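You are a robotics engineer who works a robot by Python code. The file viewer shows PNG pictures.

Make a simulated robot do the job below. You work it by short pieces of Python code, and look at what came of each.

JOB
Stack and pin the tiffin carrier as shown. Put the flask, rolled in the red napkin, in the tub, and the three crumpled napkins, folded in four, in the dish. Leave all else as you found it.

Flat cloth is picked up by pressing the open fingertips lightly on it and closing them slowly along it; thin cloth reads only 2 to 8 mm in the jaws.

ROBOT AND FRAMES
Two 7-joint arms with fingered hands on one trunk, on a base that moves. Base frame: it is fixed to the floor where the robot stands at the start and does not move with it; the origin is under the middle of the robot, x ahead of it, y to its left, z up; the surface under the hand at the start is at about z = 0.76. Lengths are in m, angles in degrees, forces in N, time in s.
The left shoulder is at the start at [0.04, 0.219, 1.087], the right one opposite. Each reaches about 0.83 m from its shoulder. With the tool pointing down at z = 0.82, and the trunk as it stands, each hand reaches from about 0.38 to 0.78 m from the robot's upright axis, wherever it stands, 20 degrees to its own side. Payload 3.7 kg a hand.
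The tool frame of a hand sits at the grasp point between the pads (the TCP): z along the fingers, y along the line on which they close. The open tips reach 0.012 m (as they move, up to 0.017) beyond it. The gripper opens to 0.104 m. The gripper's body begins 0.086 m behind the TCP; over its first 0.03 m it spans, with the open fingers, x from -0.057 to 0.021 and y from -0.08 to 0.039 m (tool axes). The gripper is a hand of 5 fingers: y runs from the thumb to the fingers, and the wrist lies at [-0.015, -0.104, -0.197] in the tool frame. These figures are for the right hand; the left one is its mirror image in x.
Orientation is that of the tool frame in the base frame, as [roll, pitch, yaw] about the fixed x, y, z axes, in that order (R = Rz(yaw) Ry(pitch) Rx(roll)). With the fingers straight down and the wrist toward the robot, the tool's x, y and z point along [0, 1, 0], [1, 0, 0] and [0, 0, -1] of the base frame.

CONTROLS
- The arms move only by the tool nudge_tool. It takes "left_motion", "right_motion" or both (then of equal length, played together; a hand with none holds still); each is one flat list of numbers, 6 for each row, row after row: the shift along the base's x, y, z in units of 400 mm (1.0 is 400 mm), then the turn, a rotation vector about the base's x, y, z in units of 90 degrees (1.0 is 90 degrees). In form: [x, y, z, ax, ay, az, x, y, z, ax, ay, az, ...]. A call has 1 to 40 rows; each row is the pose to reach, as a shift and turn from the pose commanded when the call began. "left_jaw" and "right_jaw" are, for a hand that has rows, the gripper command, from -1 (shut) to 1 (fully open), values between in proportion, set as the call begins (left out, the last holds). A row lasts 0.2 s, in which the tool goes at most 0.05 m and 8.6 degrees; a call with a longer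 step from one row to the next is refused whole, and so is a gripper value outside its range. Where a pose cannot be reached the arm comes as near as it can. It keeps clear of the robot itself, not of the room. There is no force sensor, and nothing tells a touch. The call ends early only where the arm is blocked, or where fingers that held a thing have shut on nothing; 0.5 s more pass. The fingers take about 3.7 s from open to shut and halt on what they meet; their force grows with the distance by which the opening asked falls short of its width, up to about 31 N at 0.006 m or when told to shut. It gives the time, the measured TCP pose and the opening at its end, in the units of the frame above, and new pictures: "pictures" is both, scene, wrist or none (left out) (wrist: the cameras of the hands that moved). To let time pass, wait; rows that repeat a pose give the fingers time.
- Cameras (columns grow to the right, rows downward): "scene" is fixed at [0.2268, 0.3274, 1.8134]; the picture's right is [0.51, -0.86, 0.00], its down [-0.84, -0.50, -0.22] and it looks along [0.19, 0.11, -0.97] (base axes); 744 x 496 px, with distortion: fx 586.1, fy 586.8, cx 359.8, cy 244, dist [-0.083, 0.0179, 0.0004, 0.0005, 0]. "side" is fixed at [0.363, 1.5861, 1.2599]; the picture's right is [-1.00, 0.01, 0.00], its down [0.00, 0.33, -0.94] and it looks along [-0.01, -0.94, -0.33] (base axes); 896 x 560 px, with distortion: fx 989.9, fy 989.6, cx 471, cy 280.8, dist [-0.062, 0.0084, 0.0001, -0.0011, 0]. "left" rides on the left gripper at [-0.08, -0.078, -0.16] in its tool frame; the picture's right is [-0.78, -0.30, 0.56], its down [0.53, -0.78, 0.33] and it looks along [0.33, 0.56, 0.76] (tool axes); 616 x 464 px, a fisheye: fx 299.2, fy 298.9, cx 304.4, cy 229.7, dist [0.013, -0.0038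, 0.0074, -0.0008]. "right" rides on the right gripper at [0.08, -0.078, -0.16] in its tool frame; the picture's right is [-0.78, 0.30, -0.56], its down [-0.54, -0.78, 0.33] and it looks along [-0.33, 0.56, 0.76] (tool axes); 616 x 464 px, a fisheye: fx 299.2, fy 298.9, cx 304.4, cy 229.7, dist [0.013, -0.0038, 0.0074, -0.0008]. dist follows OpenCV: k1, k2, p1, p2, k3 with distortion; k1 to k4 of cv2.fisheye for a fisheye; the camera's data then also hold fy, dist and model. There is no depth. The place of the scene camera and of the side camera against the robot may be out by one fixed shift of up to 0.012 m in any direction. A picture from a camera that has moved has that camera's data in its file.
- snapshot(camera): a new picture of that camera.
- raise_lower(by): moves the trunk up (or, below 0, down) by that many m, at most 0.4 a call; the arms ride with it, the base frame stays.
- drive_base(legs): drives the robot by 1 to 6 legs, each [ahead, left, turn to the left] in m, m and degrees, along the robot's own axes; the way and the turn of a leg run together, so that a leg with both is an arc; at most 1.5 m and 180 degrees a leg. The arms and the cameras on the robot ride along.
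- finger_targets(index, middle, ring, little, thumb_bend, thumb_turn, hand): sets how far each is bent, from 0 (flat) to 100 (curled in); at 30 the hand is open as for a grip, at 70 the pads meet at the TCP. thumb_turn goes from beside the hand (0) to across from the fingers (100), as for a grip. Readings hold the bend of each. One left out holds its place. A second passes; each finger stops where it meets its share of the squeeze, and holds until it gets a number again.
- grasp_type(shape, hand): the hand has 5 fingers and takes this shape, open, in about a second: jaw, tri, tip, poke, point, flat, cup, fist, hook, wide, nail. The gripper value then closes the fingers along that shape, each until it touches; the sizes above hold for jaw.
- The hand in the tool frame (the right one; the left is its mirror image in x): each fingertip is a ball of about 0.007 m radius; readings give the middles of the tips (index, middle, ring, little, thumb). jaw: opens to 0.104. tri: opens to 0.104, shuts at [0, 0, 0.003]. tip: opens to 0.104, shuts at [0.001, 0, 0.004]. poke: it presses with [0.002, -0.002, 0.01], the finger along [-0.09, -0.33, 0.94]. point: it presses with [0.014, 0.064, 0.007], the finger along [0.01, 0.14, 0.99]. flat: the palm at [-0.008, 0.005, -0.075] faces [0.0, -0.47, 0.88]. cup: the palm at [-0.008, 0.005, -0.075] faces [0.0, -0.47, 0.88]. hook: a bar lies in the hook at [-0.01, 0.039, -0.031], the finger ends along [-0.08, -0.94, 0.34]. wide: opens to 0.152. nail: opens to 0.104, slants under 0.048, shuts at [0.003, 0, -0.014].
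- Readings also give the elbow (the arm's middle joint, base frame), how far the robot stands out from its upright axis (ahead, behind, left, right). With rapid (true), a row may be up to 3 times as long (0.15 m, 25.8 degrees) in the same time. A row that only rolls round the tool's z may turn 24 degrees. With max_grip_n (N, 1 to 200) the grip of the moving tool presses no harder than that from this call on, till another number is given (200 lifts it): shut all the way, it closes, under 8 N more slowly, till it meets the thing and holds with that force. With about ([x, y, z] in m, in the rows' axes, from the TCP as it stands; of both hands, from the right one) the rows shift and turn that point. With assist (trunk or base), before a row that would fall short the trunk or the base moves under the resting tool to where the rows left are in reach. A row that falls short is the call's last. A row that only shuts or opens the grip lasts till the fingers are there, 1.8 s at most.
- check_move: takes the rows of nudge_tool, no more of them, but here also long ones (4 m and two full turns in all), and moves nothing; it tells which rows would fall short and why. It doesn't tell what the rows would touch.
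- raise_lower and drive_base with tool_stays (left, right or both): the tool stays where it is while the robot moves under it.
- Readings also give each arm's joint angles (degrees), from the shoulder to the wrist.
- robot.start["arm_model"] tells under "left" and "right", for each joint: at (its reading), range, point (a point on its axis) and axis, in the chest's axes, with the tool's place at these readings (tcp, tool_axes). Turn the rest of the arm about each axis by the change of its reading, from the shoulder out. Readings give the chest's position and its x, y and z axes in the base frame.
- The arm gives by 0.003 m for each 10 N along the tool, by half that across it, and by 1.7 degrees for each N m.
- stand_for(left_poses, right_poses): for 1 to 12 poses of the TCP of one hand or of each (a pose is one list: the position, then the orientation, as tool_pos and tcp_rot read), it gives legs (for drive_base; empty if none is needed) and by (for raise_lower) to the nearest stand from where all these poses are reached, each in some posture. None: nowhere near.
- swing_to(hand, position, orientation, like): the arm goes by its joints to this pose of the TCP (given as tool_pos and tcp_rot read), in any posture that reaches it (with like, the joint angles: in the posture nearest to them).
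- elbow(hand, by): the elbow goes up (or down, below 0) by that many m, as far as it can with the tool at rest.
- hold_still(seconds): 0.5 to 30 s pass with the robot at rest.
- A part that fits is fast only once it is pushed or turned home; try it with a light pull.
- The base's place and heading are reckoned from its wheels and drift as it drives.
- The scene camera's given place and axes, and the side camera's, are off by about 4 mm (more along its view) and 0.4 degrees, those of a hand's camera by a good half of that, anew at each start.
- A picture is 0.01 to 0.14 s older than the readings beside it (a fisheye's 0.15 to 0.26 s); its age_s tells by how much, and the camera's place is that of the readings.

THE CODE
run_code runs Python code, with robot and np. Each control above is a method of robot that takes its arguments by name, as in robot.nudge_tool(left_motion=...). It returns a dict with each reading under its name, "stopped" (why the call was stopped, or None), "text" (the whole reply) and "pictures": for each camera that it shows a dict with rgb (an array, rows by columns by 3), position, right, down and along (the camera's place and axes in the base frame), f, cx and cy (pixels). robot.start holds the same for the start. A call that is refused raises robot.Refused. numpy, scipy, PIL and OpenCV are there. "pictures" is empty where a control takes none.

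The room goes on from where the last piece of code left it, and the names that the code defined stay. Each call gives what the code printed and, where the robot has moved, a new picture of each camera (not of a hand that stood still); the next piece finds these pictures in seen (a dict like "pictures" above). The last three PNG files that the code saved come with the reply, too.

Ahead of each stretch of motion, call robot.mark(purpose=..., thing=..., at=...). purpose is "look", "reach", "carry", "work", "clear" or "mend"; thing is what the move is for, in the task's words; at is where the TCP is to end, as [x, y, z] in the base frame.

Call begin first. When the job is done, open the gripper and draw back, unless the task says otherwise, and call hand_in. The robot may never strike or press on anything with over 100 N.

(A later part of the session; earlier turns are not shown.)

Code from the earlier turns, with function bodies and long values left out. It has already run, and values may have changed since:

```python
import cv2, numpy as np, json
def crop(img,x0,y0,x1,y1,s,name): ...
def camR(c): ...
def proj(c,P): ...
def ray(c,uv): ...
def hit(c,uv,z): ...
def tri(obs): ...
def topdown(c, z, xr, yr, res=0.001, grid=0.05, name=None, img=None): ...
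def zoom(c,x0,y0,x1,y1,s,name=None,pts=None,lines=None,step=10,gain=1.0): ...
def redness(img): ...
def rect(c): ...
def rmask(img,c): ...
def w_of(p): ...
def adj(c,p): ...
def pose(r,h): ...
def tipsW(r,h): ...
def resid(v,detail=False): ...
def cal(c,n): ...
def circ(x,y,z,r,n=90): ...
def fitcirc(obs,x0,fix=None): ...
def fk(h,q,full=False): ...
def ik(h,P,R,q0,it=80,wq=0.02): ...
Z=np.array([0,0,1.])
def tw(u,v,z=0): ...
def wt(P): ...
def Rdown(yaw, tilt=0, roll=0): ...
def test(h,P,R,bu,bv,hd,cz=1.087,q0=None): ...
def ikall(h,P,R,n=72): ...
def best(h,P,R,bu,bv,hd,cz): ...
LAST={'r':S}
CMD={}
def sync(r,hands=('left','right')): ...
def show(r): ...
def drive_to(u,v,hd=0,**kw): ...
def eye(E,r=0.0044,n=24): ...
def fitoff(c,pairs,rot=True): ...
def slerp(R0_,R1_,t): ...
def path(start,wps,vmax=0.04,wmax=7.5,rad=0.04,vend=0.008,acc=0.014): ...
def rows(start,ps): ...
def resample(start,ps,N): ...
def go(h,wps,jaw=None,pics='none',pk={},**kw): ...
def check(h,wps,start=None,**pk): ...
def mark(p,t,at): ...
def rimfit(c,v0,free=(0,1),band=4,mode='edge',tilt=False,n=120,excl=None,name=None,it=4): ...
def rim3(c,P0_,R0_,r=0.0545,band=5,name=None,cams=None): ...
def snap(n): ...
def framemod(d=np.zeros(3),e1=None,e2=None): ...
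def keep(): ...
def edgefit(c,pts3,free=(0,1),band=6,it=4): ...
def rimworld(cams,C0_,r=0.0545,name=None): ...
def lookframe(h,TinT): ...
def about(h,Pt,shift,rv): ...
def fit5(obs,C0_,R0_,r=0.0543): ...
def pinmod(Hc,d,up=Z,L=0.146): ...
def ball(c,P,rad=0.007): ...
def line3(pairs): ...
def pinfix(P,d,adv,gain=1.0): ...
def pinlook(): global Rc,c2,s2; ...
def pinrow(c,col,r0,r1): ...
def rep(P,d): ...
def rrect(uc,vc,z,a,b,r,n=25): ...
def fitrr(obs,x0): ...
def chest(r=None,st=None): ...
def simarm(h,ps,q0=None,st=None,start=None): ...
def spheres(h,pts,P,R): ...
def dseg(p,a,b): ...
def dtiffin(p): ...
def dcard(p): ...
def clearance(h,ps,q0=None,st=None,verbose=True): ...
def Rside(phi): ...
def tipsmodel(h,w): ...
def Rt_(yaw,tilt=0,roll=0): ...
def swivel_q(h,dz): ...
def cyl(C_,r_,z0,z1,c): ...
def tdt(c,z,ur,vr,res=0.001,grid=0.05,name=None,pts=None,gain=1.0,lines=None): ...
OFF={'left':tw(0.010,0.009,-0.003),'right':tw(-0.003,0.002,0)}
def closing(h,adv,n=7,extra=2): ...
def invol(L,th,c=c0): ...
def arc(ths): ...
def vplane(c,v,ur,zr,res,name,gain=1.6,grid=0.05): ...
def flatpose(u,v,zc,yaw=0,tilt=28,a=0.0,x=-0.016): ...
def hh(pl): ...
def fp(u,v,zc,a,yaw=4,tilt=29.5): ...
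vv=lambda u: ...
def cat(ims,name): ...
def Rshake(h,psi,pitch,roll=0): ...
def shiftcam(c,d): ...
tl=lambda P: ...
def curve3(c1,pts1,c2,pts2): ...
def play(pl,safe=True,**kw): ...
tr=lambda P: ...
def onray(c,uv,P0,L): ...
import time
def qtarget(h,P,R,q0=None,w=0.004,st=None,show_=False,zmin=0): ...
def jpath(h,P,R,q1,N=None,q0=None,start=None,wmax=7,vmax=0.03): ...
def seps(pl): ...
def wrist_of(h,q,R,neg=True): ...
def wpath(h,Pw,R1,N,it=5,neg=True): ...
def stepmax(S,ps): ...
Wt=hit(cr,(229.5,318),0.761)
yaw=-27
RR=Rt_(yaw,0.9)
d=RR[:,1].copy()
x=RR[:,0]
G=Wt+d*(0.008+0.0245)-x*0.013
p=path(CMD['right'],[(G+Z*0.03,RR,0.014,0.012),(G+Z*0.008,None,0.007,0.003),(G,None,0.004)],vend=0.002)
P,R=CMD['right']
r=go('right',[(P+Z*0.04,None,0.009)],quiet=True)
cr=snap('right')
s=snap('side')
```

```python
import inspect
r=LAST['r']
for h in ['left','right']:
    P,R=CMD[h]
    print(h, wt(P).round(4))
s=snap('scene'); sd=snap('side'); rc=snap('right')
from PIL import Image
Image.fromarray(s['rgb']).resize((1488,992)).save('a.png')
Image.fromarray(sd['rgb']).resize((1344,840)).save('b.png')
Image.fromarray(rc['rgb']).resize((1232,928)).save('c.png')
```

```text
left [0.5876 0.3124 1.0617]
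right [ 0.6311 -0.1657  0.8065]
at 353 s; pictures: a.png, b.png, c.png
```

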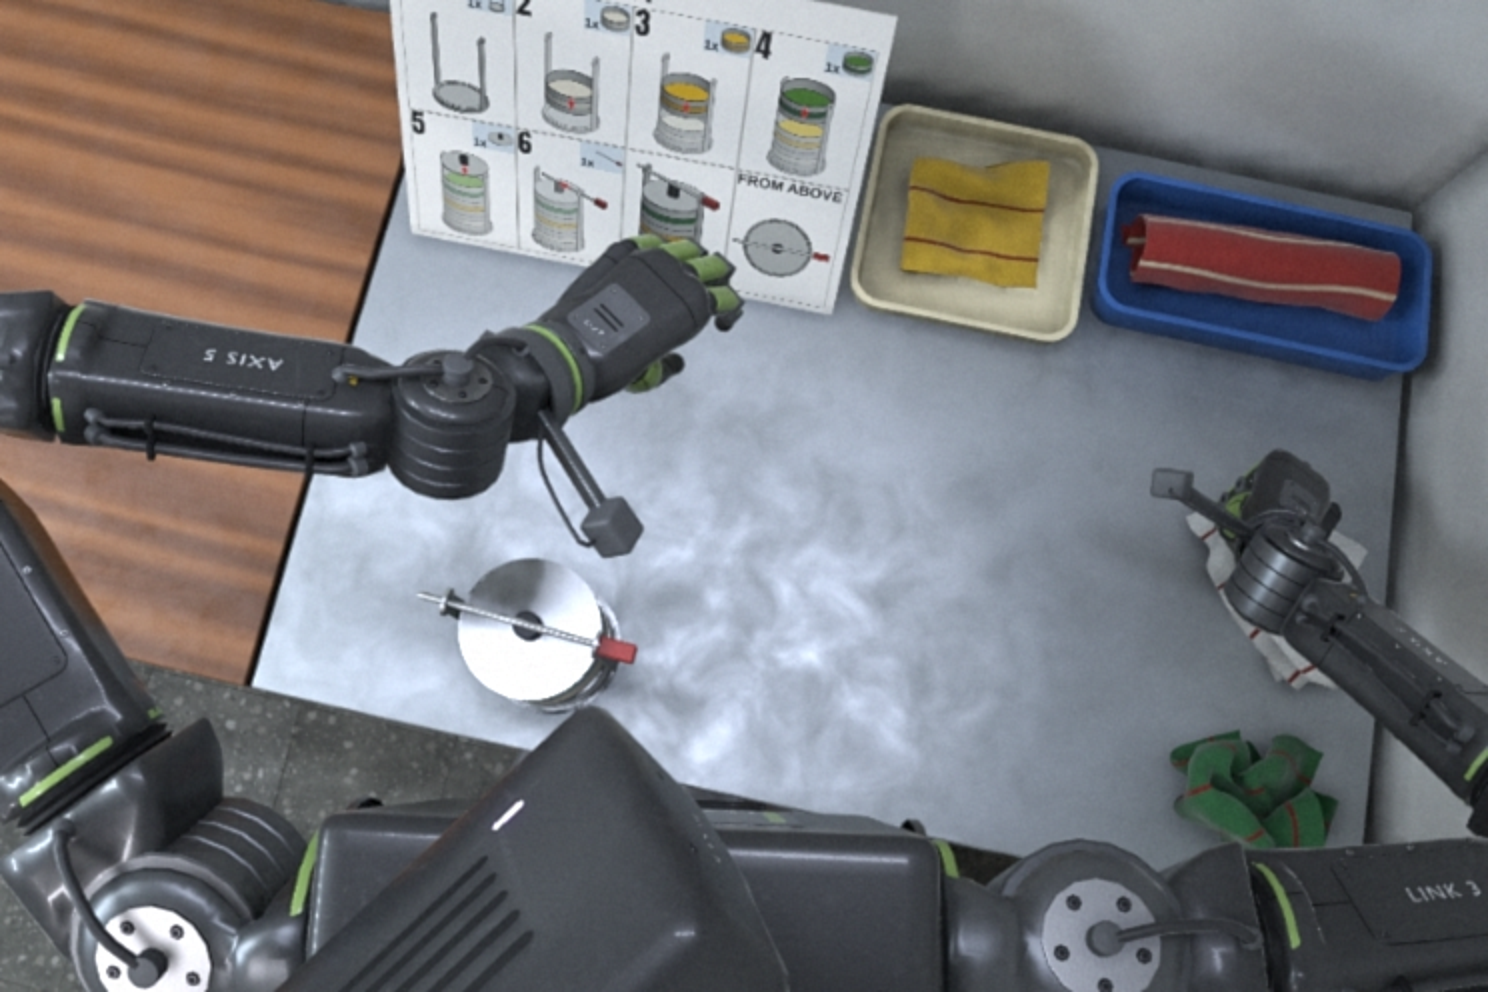

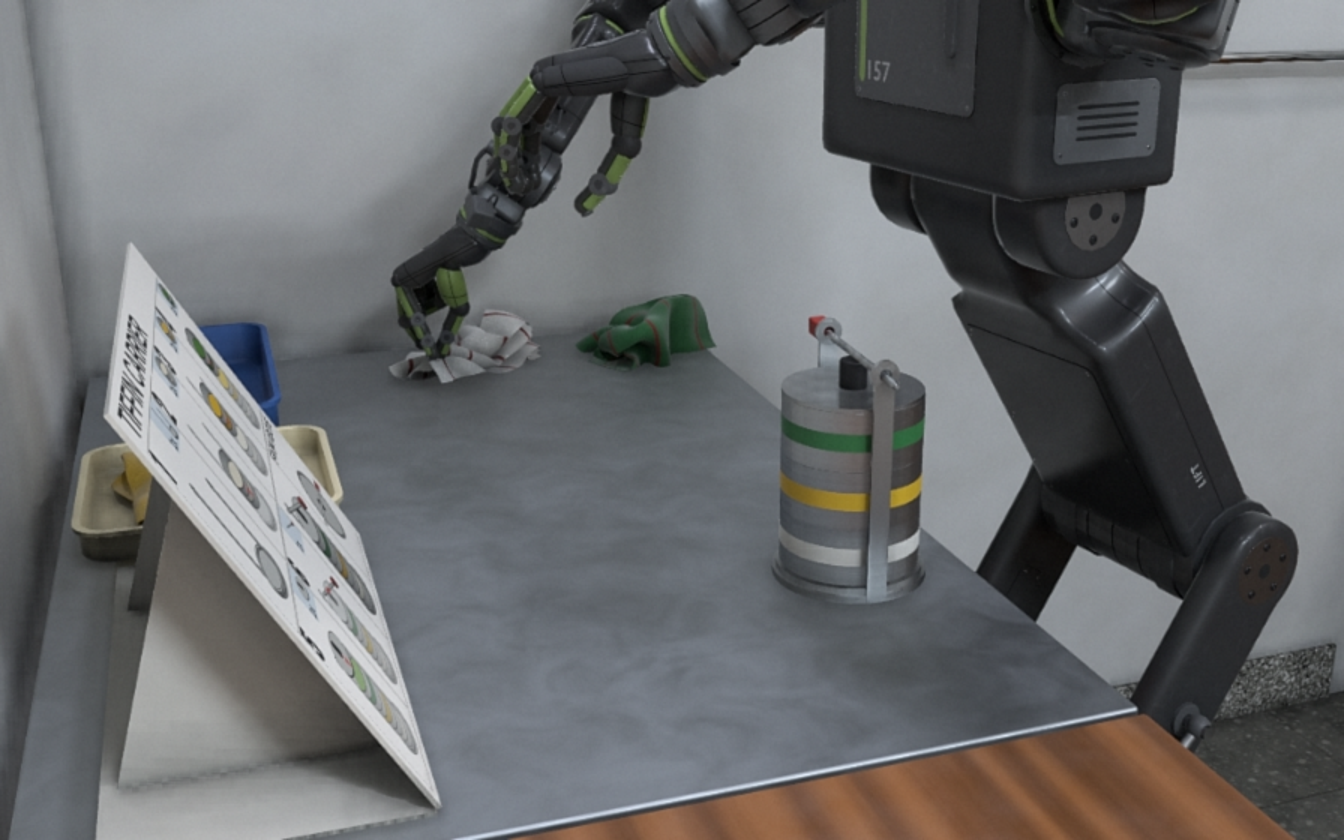

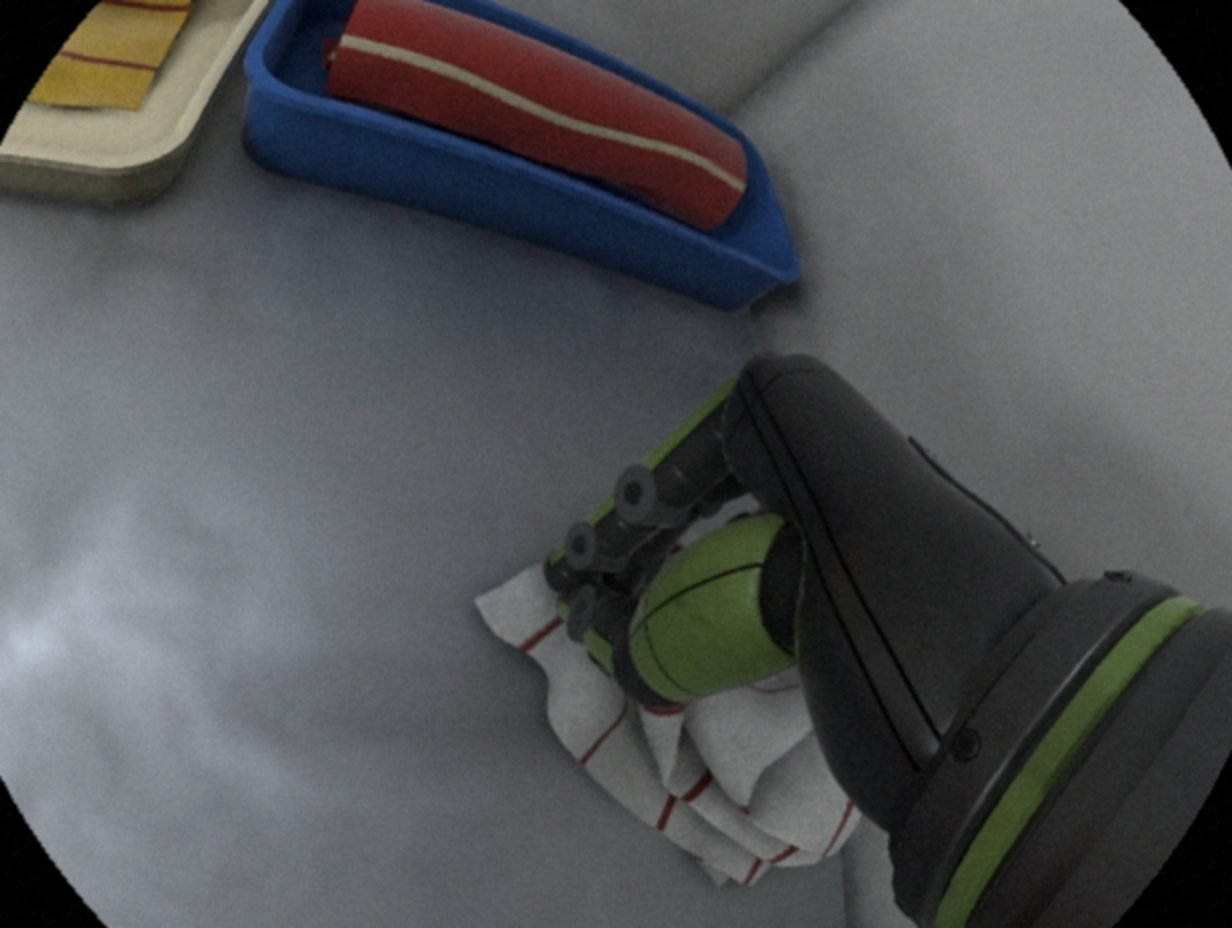

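```python
import dis
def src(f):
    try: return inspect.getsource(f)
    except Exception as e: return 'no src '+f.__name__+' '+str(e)
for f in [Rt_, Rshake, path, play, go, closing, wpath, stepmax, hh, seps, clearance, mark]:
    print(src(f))
```

```text
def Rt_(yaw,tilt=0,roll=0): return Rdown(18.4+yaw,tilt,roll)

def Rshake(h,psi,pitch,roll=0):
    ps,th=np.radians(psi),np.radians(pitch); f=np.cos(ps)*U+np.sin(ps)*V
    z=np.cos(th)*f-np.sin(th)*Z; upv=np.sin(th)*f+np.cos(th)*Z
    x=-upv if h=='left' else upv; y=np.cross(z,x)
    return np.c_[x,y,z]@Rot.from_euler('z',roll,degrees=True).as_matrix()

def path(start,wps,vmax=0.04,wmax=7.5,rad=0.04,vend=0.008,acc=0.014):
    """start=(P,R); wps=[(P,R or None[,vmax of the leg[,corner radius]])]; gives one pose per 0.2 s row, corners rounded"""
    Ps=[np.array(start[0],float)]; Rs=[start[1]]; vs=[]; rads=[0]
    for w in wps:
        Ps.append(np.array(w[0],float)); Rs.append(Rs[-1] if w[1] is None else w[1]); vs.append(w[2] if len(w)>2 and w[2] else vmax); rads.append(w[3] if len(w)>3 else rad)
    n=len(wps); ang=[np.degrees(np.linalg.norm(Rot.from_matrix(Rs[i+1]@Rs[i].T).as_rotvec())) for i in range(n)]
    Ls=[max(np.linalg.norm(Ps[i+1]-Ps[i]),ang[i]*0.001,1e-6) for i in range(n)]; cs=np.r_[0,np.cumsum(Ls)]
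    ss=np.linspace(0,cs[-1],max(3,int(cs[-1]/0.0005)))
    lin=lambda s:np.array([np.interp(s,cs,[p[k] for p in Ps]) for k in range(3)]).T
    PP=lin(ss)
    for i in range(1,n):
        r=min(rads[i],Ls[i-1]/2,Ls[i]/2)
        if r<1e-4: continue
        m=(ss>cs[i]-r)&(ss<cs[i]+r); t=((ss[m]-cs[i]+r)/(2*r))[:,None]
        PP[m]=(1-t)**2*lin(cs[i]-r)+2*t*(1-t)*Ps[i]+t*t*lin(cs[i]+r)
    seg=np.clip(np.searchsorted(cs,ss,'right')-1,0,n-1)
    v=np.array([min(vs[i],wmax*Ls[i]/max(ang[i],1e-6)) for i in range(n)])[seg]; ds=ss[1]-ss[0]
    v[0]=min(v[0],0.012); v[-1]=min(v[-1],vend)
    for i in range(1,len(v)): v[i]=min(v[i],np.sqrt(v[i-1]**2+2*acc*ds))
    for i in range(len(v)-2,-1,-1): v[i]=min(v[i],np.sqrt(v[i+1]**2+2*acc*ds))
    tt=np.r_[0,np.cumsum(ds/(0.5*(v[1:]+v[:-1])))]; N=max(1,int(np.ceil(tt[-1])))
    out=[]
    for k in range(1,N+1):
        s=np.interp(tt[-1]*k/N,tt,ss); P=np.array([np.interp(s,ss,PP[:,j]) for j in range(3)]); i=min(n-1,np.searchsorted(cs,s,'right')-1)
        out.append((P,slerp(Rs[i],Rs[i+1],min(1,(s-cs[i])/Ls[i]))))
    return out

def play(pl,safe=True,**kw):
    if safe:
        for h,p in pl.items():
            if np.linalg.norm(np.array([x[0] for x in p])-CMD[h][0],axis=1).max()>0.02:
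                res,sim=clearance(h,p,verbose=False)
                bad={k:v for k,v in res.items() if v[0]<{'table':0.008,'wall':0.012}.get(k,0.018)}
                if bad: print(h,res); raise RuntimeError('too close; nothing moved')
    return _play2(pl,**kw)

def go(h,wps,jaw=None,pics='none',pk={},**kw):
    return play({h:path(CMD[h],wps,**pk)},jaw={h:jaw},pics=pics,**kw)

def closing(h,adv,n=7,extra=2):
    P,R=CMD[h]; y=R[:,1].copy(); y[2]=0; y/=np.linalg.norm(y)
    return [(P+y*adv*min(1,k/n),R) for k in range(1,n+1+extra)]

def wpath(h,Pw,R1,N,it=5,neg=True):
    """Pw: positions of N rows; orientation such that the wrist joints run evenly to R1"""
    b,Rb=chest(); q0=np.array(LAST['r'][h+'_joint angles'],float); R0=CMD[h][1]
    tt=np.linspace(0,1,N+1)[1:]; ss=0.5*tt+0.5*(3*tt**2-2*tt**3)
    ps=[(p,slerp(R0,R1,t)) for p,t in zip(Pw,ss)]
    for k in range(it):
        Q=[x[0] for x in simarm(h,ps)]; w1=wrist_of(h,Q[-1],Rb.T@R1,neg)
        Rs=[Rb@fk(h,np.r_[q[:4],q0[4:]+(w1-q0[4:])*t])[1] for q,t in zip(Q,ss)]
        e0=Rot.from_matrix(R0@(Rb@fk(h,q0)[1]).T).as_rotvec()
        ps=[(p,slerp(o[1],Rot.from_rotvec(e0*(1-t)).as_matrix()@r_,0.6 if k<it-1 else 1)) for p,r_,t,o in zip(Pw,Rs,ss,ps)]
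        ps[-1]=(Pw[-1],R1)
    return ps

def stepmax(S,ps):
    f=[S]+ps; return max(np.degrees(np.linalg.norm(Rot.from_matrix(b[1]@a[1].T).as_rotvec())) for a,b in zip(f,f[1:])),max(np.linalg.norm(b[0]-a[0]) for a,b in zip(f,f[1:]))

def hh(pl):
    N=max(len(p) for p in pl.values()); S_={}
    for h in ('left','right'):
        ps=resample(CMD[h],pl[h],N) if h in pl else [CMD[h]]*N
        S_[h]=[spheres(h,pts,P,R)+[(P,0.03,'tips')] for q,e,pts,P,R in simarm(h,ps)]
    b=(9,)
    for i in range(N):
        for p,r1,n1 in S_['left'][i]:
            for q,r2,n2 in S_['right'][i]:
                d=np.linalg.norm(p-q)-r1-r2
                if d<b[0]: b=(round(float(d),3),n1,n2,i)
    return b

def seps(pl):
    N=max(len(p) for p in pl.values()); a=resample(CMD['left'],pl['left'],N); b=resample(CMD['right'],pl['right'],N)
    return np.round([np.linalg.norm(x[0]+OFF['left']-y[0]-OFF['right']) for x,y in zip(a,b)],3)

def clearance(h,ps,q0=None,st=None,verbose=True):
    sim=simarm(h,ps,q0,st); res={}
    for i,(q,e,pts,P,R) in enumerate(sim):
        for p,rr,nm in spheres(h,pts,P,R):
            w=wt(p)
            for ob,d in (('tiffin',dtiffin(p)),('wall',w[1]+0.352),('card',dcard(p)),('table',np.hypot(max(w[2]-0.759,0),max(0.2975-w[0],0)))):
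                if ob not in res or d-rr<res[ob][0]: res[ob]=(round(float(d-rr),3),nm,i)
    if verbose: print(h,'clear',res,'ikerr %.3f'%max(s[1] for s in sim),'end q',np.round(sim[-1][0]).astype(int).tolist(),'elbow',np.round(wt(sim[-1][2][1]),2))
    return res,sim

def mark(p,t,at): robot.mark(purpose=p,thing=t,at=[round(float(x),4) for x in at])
at 353 s; pictures: none, as the robot has not moved
```

```python
wps=[(tw(0.615,-0.165,0.95),Rt_(-22,8)),(tw(0.63,-0.11,1.13),Rt_(-10,26)),(tw(0.745,0.06,1.275),Rt_(10,45))]
ps=path(CMD['right'],wps,vmax=0.036,rad=0.08,vend=0.004,acc=0.008)
print(len(ps), stepmax(CMD['right'],ps))
res,sim=clearance('right',ps)
print(hh({'right':ps}))
for s_ in sim[::3]: print(np.round(s_[0]).astype(int), round(s_[1],4))
```

```text
20 (np.float64(3.9164736836203926), np.float64(0.03422579832378907))
right clear {'tiffin': (0.391, 'upper', 19), 'wall': (0.014, 'elbow', 3), 'card': (0.35, 'cam', 0), 'table': (0.111, 'knuckle', 0)} ikerr 0.000 end q [100, 76, -71, 128, 42, -63, 62] elbow [ 0.41 -0.23  1.23]
(0.246, 'cam', 'cam', 19)
[  77   91 -118  114   21  -48   99] 0.0
[  83  103 -109  126   28  -53   84] 0.0
[ 87 111 -96 136  37 -57  71] 0.0
[ 92 112 -83 142  45 -61  63] 0.0
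[ 97 101 -75 141  48 -65  62] 0.0
[ 99  86 -72 135  45 -65  63] 0.0
[100  77 -71 129  42 -63  62] 0.0
at 353 s; pictures: none, as the robot has not moved
```

```python
wps=[(tw(0.635,-0.135,0.95),Rt_(-20,8)),(tw(0.655,-0.07,1.13),Rt_(-8,26)),(tw(0.745,0.06,1.275),Rt_(10,45))]
ps=path(CMD['right'],wps,vmax=0.034,rad=0.08,vend=0.004,acc=0.007)
res,sim=clearance('right',ps)
mark('carry','white napkin (lift it to hang free)',ps[-1][0])
r=play({'right':ps})
```

```text
right clear {'tiffin': (0.386, 'cam', 4), 'wall': (0.014, 'elbow', 5), 'card': (0.347, 'cam', 0), 'table': (0.11, 'knuckle', 0)} ikerr 0.000 end q [106, 76, -77, 128, 42, -62, 63] elbow [ 0.41 -0.23  1.24]
t=357.3 stopped=None base=[0.0922, 0.3099, 28.3] chest z=1.210
  left [0.4598, 0.4816, 1.0611] [160.0, 0.0, 73.1] w=0.0308 jaw q [108, 37, -109, 134, 36, -47, 80] elbow(uvz) [0.41 0.7  1.29]
  right [0.6892, 0.2916, 1.2745] [135.1, 0.1, 118.5] w=0.0000 tri q [104, 77, -76, 128, 42, -61, 62] elbow(uvz) [ 0.4  -0.23  1.24]
at 357 s; pictures: scene, right, side
```

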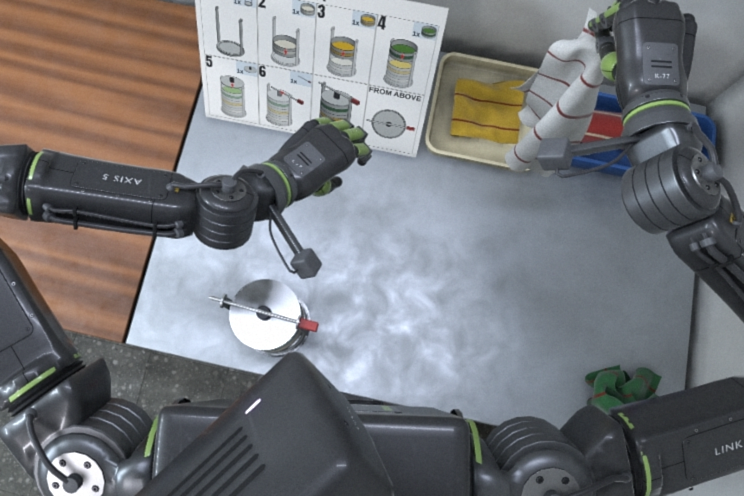

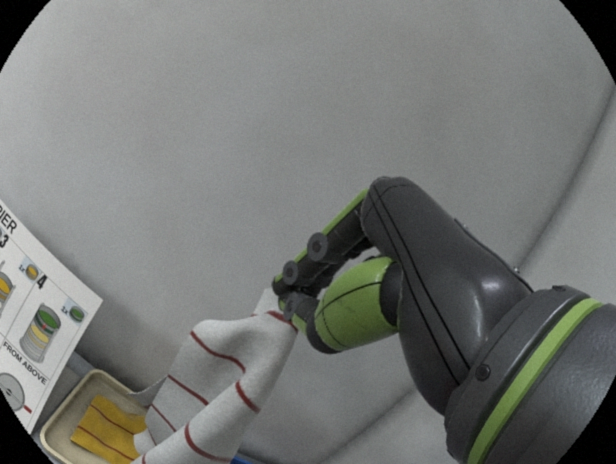

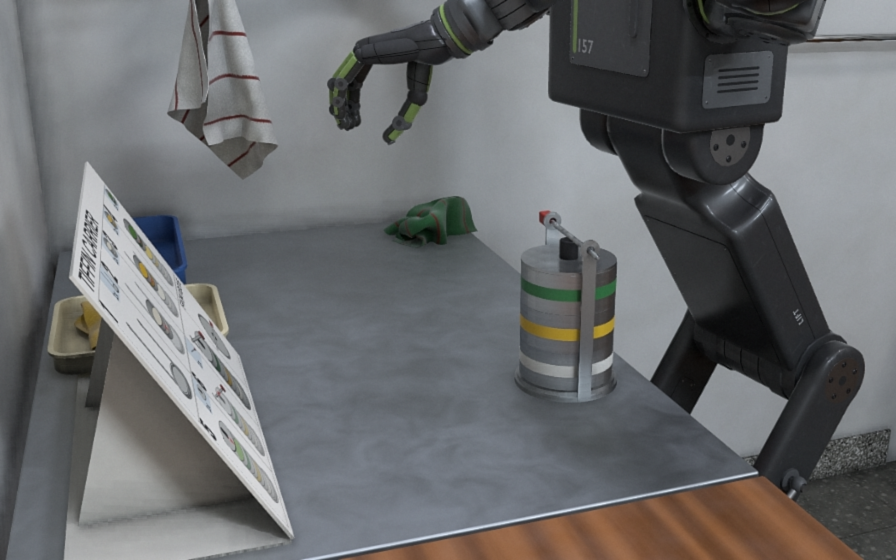

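```python
time.sleep(2.5)
s=snap('scene'); sd=snap('side'); rc=snap('right'); lc=snap('left')
a=zoom(s,480,0,680,200,5,step=20)
b=zoom(sd,140,0,340,200,5,step=20)
cat([a,b],'a.png')
Image.fromarray(lc['rgb']).resize((1232,928)).save('b.png')
Image.fromarray(rc['rgb']).resize((1232,928)).save('c.png')
```

```text
at 359 s; pictures: b.png, c.png
```

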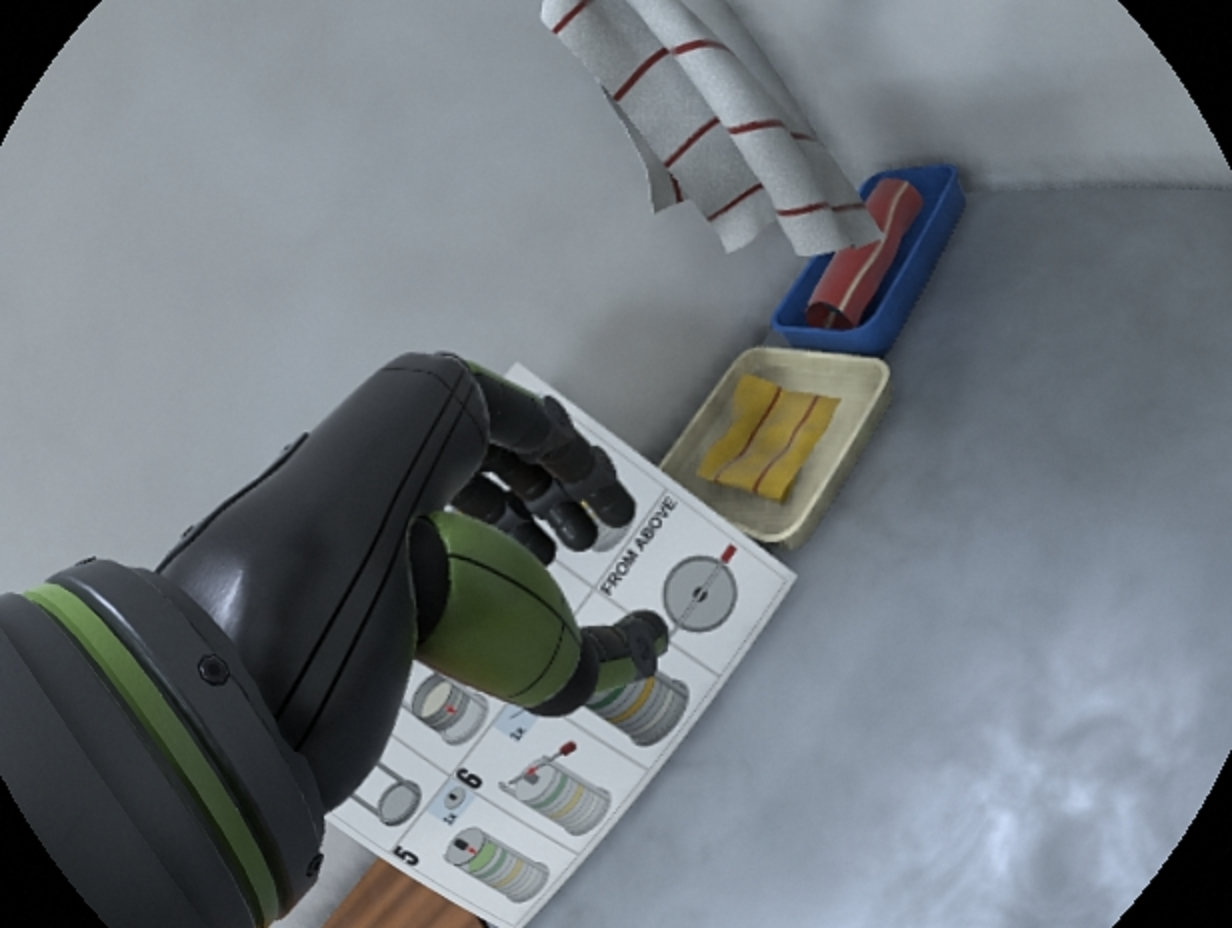

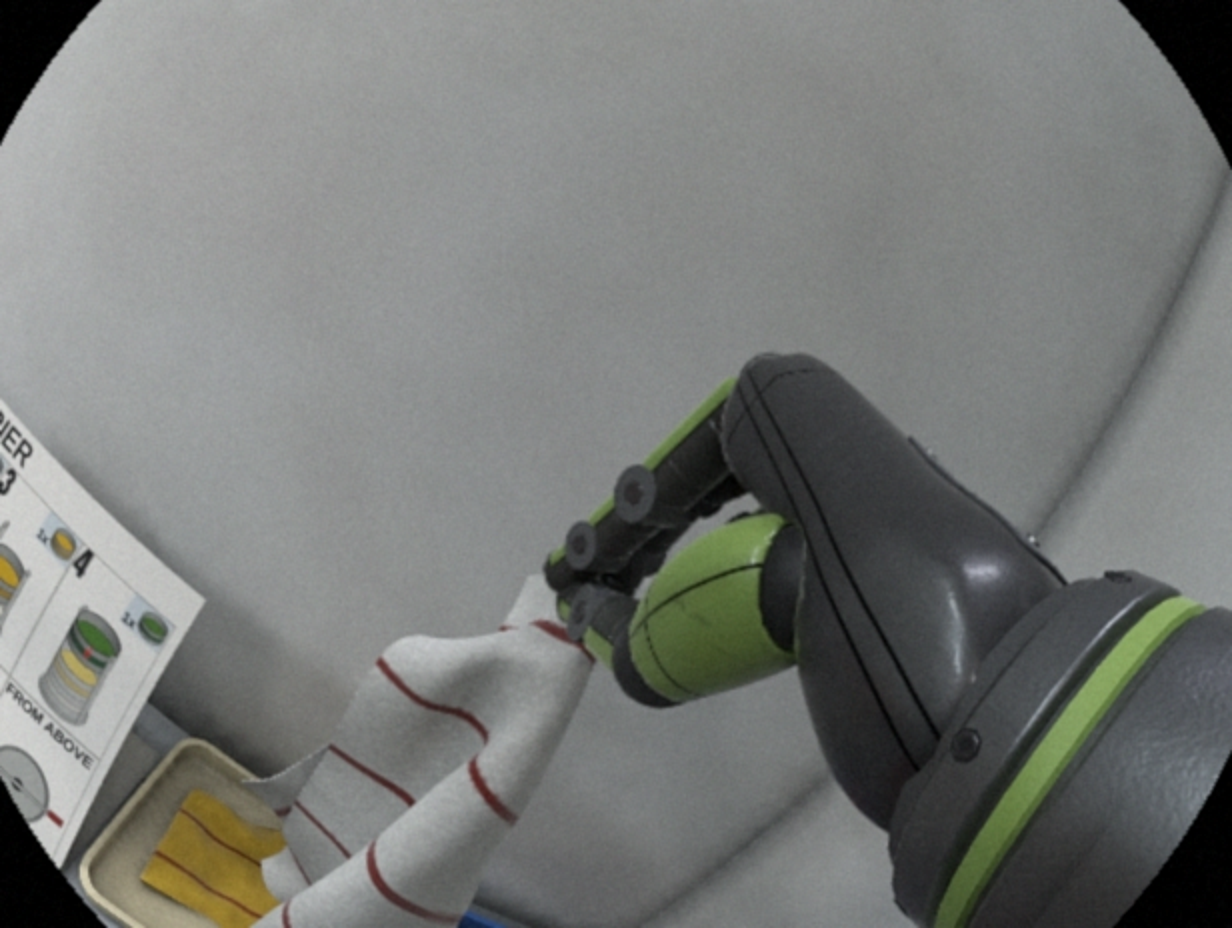

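```python
zoom(s,480,0,680,200,5,name='z1.png',step=20)
zoom(sd,140,0,340,200,5,name='z2.png',step=20,gain=1.3)
zoom(lc,250,0,470,150,5,name='z3.png',step=20,gain=1.3)
```

```text
at 359 s; pictures: z1.png, z2.png, z3.png
```

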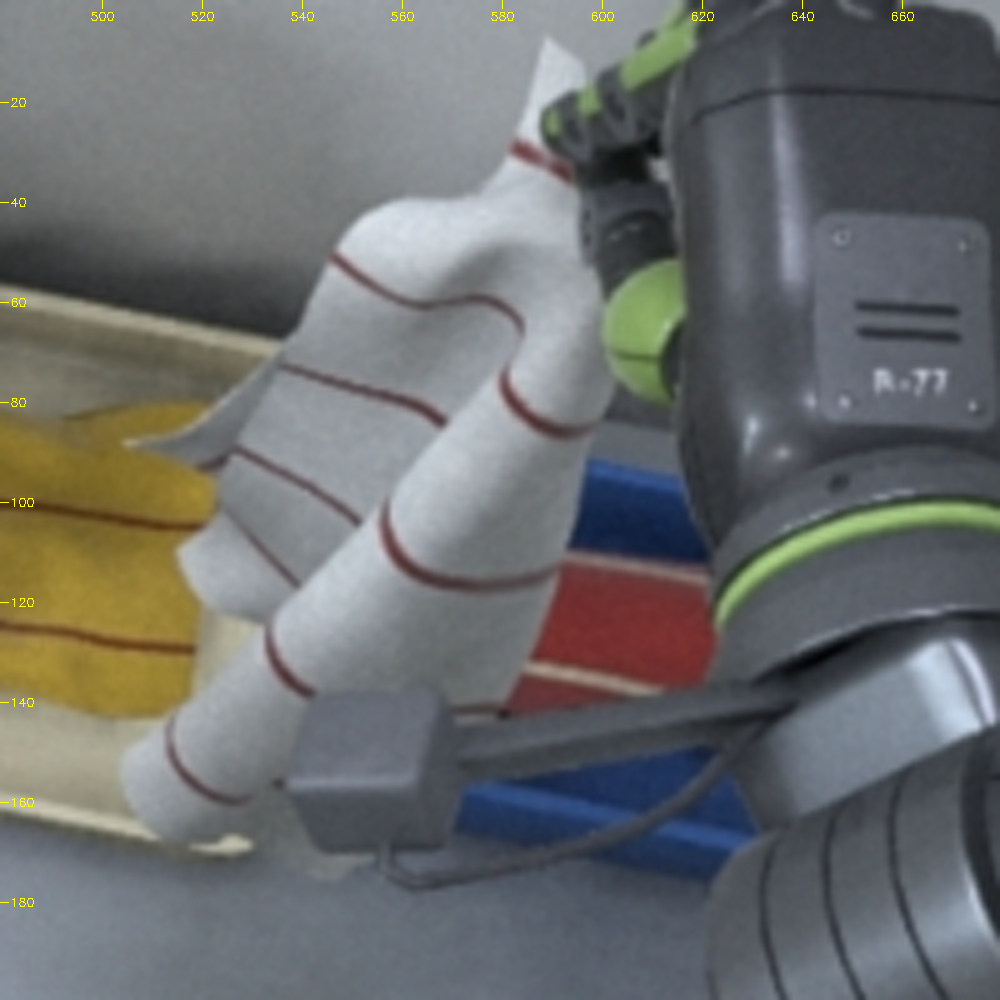

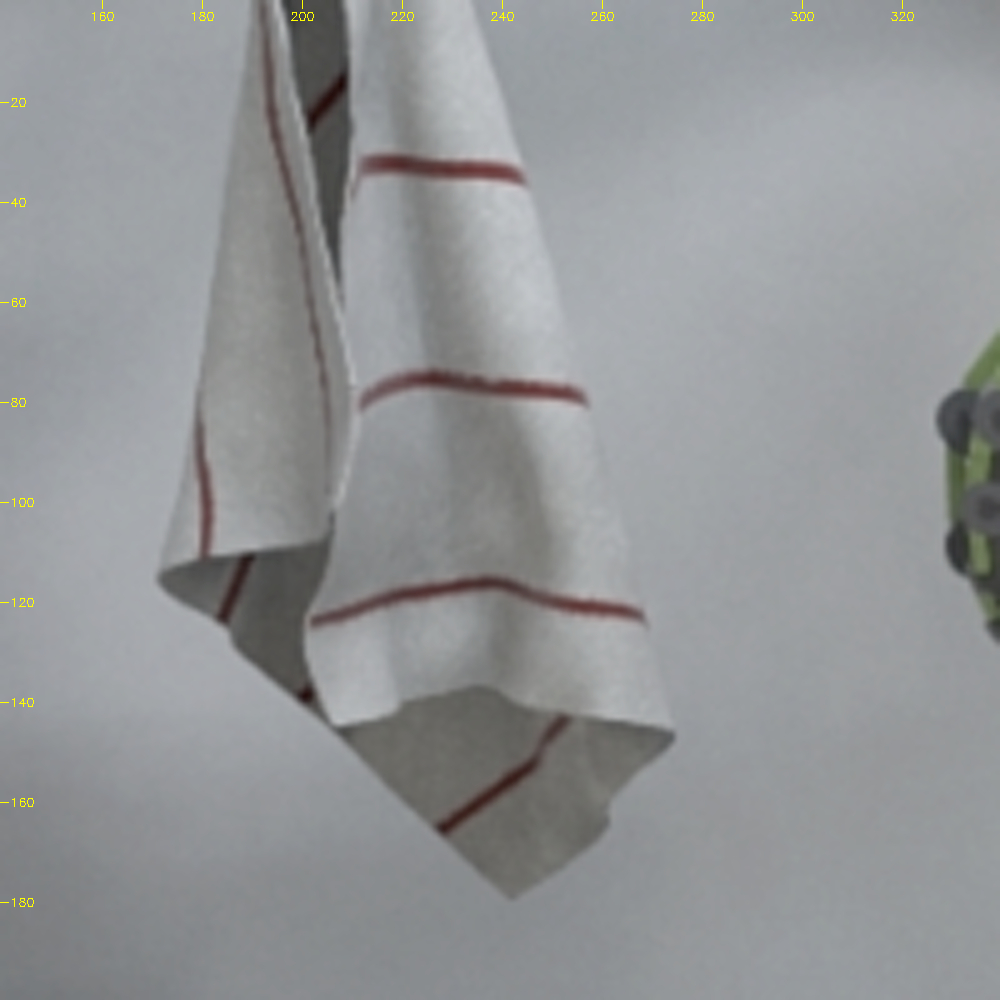

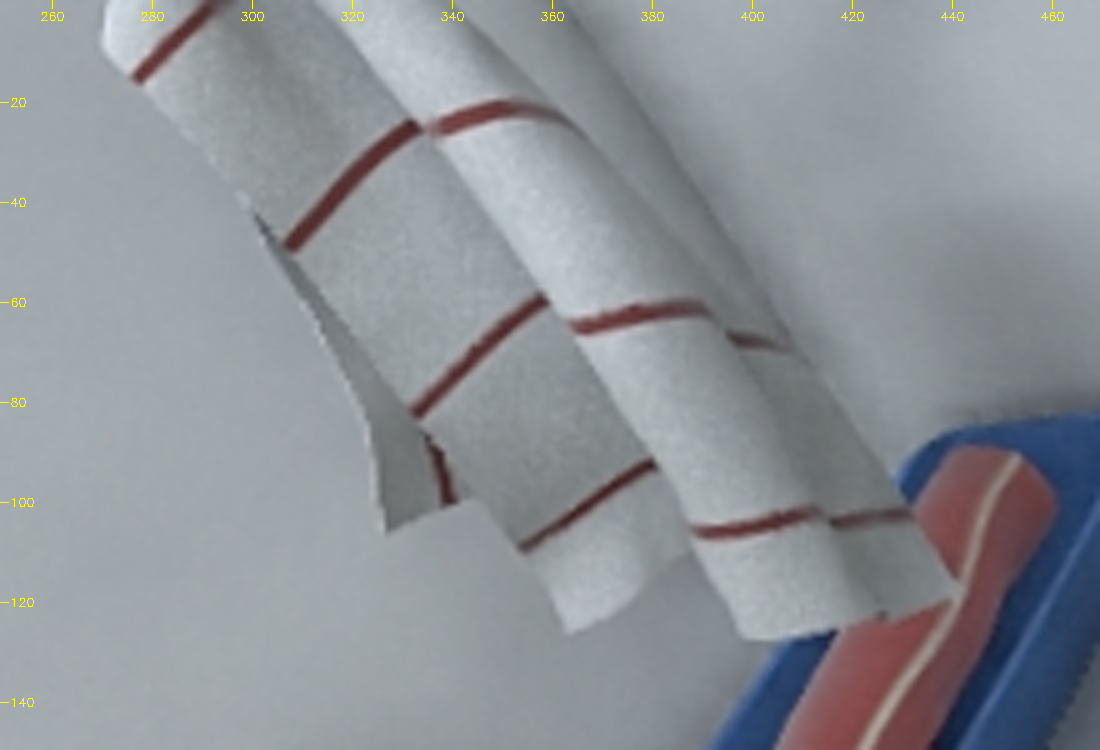

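```python
lcs=shiftcam(lc,OFF['left']); rcs=shiftcam(rc,OFF['right'])
def T(obs,n=''):
    P,e=tri(obs); print(n,wt(P).round(4),[x.tolist() for x in e]); return P
W2=T([(s,(514.6,109.5)),(sd,(206,144.5)),(lcs,(363,126.3))],'W2')
W4=T([(s,(504.5,88)),(sd,(205.5,107)),(lcs,(326.7,106))],'W4')
T([(s,(523,102.5)),(sd,(201.5,124)),(lcs,(353.5,109.5))],'W2 stripe5')
T([(s,(526.5,89)),(sd,(211.5,81)),(lcs,(332,82.5))],'stripe4')
T([(s,(535.5,73)),(sd,(211.5,32)),(lcs,(307,49.5))],'stripe3')
T([(s,(519,93)),(sd,(180.5,111)),(lcs,(339.5,100))],'W4 stripe1')
T([(s,(589,7)),(rcs,(264,289))],'W1')
print('pinch',wt(CMD['right'][0]+OFF['right']))
zoom(rc,100,260,320,464,5,name='z4.png',step=20,gain=1.3,pts=[proj(rcs,W2),proj(rcs,W4)])
```

```text
W2 [0.7605 0.0885 1.0054] [[-0.3, 1.1], [0.1, 1.8], [-1.6, -1.7]]
W4 [0.7601 0.1168 1.0619] [[0.3, 1.4], [-1.1, -1.2], [-0.4, 1.0]]
W2 stripe5 [0.7626 0.0823 1.0311] [[-0.0, -0.0], [0.7, 1.7], [-1.0, -1.3]]
stripe4 [0.7494 0.0924 1.0864] [[-1.3, 2.2], [-1.7, 1.9], [-1.6, -2.8]]
stripe3 [0.7434 0.0945 1.1431] [[-0.7, 1.1], [-0.4, 5.0], [-3.3, -4.7]]
W4 stripe1 [0.7778 0.0868 1.0477] [[5.3, -5.6], [8.7, 3.1], [-2.5, 2.7]]
W1 [0.782  0.0651 1.2421] [[-0.8, -0.1], [1.1, 0.5]]
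pinch [0.741 0.059 1.275]
at 359 s; pictures: z4.png
```

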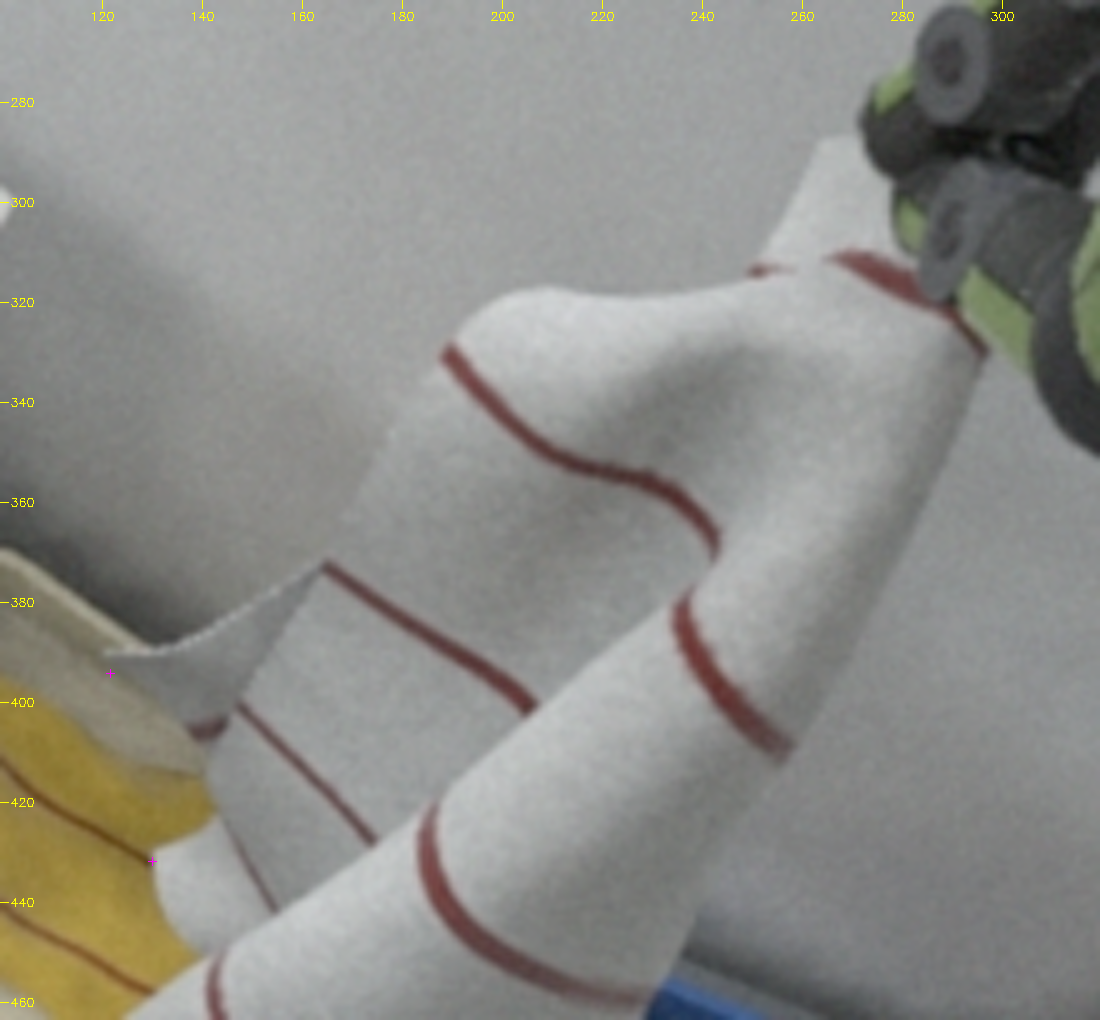

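```python
W4=T([(s,(504.5,88)),(sd,(207.5,103)),(lcs,(326.7,106)),(rcs,(120,390.5))],'W4')
S1=T([(s,(519,93)),(lcs,(339.5,100)),(rcs,(138,407))],'stripe1 end'); print(proj(sd,S1),proj(sd,W4))
print('edge up')
for P,d in curve3(lcs,[(325,95),(323,82),(318,70),(312,60),(305,50)],sd,[(207,103),(209.5,90),(210,75),(207,58),(203,40),(199,20),(195,0)]): print(wt(P).round(4),round(d,1))
for P,d in curve3(lcs,[(325,95),(323,82),(318,70),(312,60),(305,50)],rcs,[(120,390.5),(132,390),(143,386),(153,380),(164,373)]): print('r',wt(P).round(4),round(d,1))
print('stripe4')
for P,d in curve3(lcs,[(332,82.5),(340,75),(348,67),(358,59)],s,[(526.5,89),(535,93),(544,98),(552,104),(560,110)]): print(wt(P).round(4),round(d,1),proj(sd,P).round(0))
print('stripe5')
for P,d in curve3(lcs,[(353.5,109.5),(362,104),(371,97.5),(380,92)],s,[(523,102.5),(531,109),(539,116.5),(545,122)]): print(wt(P).round(4),round(d,1),proj(sd,P).round(0))
for psi in (-90,-80,-70,-60):
    for pitch in (10,24):
        R=Rshake('left',psi,pitch,8); G=W4+R[:,2]*0.012+Z*0.012-OFF['left']
        ps=path(CMD['left'],[(G-R[:,2]*0.08,R),(G,R)])
        print(psi,pitch,len(ps),end=' '); clearance('left',ps)
```

```text
W4 [0.7579 0.1187 1.0656] [[-0.6, 1.3], [-1.4, -0.1], [-2.0, -0.4], [0.2, 2.2]]
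stripe1 end [0.7618 0.0946 1.0553] [[-0.1, 0.6], [-1.6, 0.4], [0.8, 1.4]]
[202.0597 108.3616] [206.0817 102.8591]
edge up
[0.7532 0.1113 1.0765] 0.2
[0.7498 0.1034 1.0912] 0.2
[0.7498 0.0977 1.1067] 0.1
[0.7513 0.0939 1.1209] 0.3
[0.7529 0.0911 1.1359] 0.1
r [0.7587 0.1075 1.0747] 4.2
r [0.7443 0.1073 1.0928] 4.7
r [0.7341 0.1091 1.1104] 1.1
r [0.7403 0.102  1.123 ] 0.1
r [0.7466 0.0957 1.1368] 0.1
stripe4
[0.7565 0.0879 1.08  ] 0.0 [204.  88.]
[0.7518 0.0732 1.0806] 0.1 [207.  86.]
[0.7442 0.0601 1.0827] 0.3 [212.  82.]
[0.7359 0.0447 1.0832] 0.1 [217.  80.]
stripe5
[0.7643 0.081  1.0278] 0.2 [201. 128.]
[0.7576 0.068  1.0263] 0.2 [206. 127.]
[0.7484 0.0552 1.0265] 0.2 [212. 125.]
[0.7389 0.0435 1.0259] 1.6 [218. 123.]
-90 10 14 left clear {'tiffin': (0.089, 'elbow', 13), 'wall': (0.504, 'knuckle', 13), 'card': (0.107, 'knuckle', 12), 'table': (0.251, 'elbow', 13)} ikerr 0.000 end q [64, 5, -76, 75, 38, -7, 102] elbow [0.47 0.54 1.08]
-90 24 13 left clear {'tiffin': (0.15, 'elbow', 12), 'wall': (0.498, 'knuckle', 12), 'card': (0.115, 'knuckle', 12), 'table': (0.292, 'knuckle', 12)} ikerr 0.000 end q [76, 6, -86, 78, 43, -17, 103] elbow [0.49 0.55 1.14]
-80 10 15 left clear {'tiffin': (0.04, 'elbow', 14), 'wall': (0.506, 'knuckle', 14), 'card': (0.117, 'knuckle', 14), 'table': (0.209, 'elbow', 14)} ikerr 0.000 end q [55, 2, -67, 82, 7, -21, 121] elbow [0.45 0.52 1.04]
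-80 24 13 left clear {'tiffin': (0.121, 'elbow', 12), 'wall': (0.501, 'knuckle', 12), 'card': (0.124, 'knuckle', 12), 'table': (0.282, 'elbow', 12)} ikerr 0.000 end q [70, 5, -80, 84, 20, -31, 121] elbow [0.49 0.54 1.11]
-70 10 15 left clear {'tiffin': (0.027, 'elbow', 14), 'wall': (0.507, 'knuckle', 14), 'card': (0.127, 'knuckle', 14), 'table': (0.2, 'elbow', 13)} ikerr 0.000 end q [53, 0, -69, 86, -12, -34, 137] elbow [0.45 0.51 1.03]
-70 24 14 left clear {'tiffin': (0.112, 'elbow', 13), 'wall': (0.502, 'knuckle', 13), 'card': (0.135, 'knuckle', 13), 'table': (0.276, 'elbow', 13)} ikerr 0.000 end q [69, 2, -81, 87, 7, -45, 134] elbow [0.49 0.52 1.1 ]
-60 10 15 left clear {'tiffin': (0.035, 'elbow', 13), 'wall': (0.505, 'palm', 14), 'card': (0.136, 'knuckle', 14), 'table': (0.202, 'elbow', 11)} ikerr 0.000 end q [55, -2, -74, 87, -21, -49, 149] elbow [0.46 0.5  1.04]
-60 24 14 left clear {'tiffin': (0.113, 'elbow', 13), 'wall': (0.501, 'knuckle', 13), 'card': (0.145, 'knuckle', 13), 'table': (0.279, 'elbow', 13)} ikerr 0.000 end q [70, -2, -83, 88, 1, -58, 142] elbow [0.49 0.5  1.11]
at 359 s; pictures: none, as the robot has not moved
```

```python
RL=Rshake('left',-88,24,8)
G=tw(0.7567,0.105,1.072)-OFF['left']
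pre=G-RL[:,2]*0.06
ps=path(CMD['left'],[(G-RL[:,2]*0.12,RL),(pre,RL)],vmax=0.035,rad=0.04,vend=0.005)
print(len(ps),stepmax(CMD['left'],ps),hh({'left':ps}))
mark('reach','white napkin (free corner)',G)
r=play({'left':ps},jaw={'left':0.034/0.052-1})
time.sleep(0.3)
s=snap('scene'); sd=snap('side'); lc=snap('left'); rc=snap('right')
lcs=shiftcam(lc,OFF['left']); rcs=shiftcam(rc,OFF['right'])
print(proj(lcs,W4),proj(s,W4),proj(sd,W4))
zoom(lc,200,120,440,380,4,name='z1.png',step=20,gain=1.3,pts=[proj(lcs,W4),proj(lcs,S1)])
zoom(s,420,40,600,180,6,name='z2.png',step=20,pts=[proj(s,W4)])
zoom(sd,140,20,300,180,6,name='z3.png',step=20,gain=1.3,pts=[proj(sd,W4)])
```

```text
12 (np.float64(7.4029840727639), np.float64(0.025121425192544837)) (0.141, 'tips', 'tips', 11)
t=362.3 stopped=None base=[0.0922, 0.3099, 28.3] chest z=1.210
  left [0.6611, 0.3872, 1.0996] [163.1, 64.8, 91.9] w=0.0342 jaw q [78, 14, -84, 87, 44, -20, 105] elbow(uvz) [0.48 0.6  1.15]
  right [0.6889, 0.2916, 1.2746] [135.1, 0.1, 118.5] w=0.0000 tri q [104, 77, -76, 128, 42, -61, 62] elbow(uvz) [ 0.4  -0.23  1.24]
[332.0831 300.5665] [503.8967  89.2856] [206.0817 102.8591]
at 363 s; pictures: scene, left, side, z1.png, z2.png, z3.png
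```

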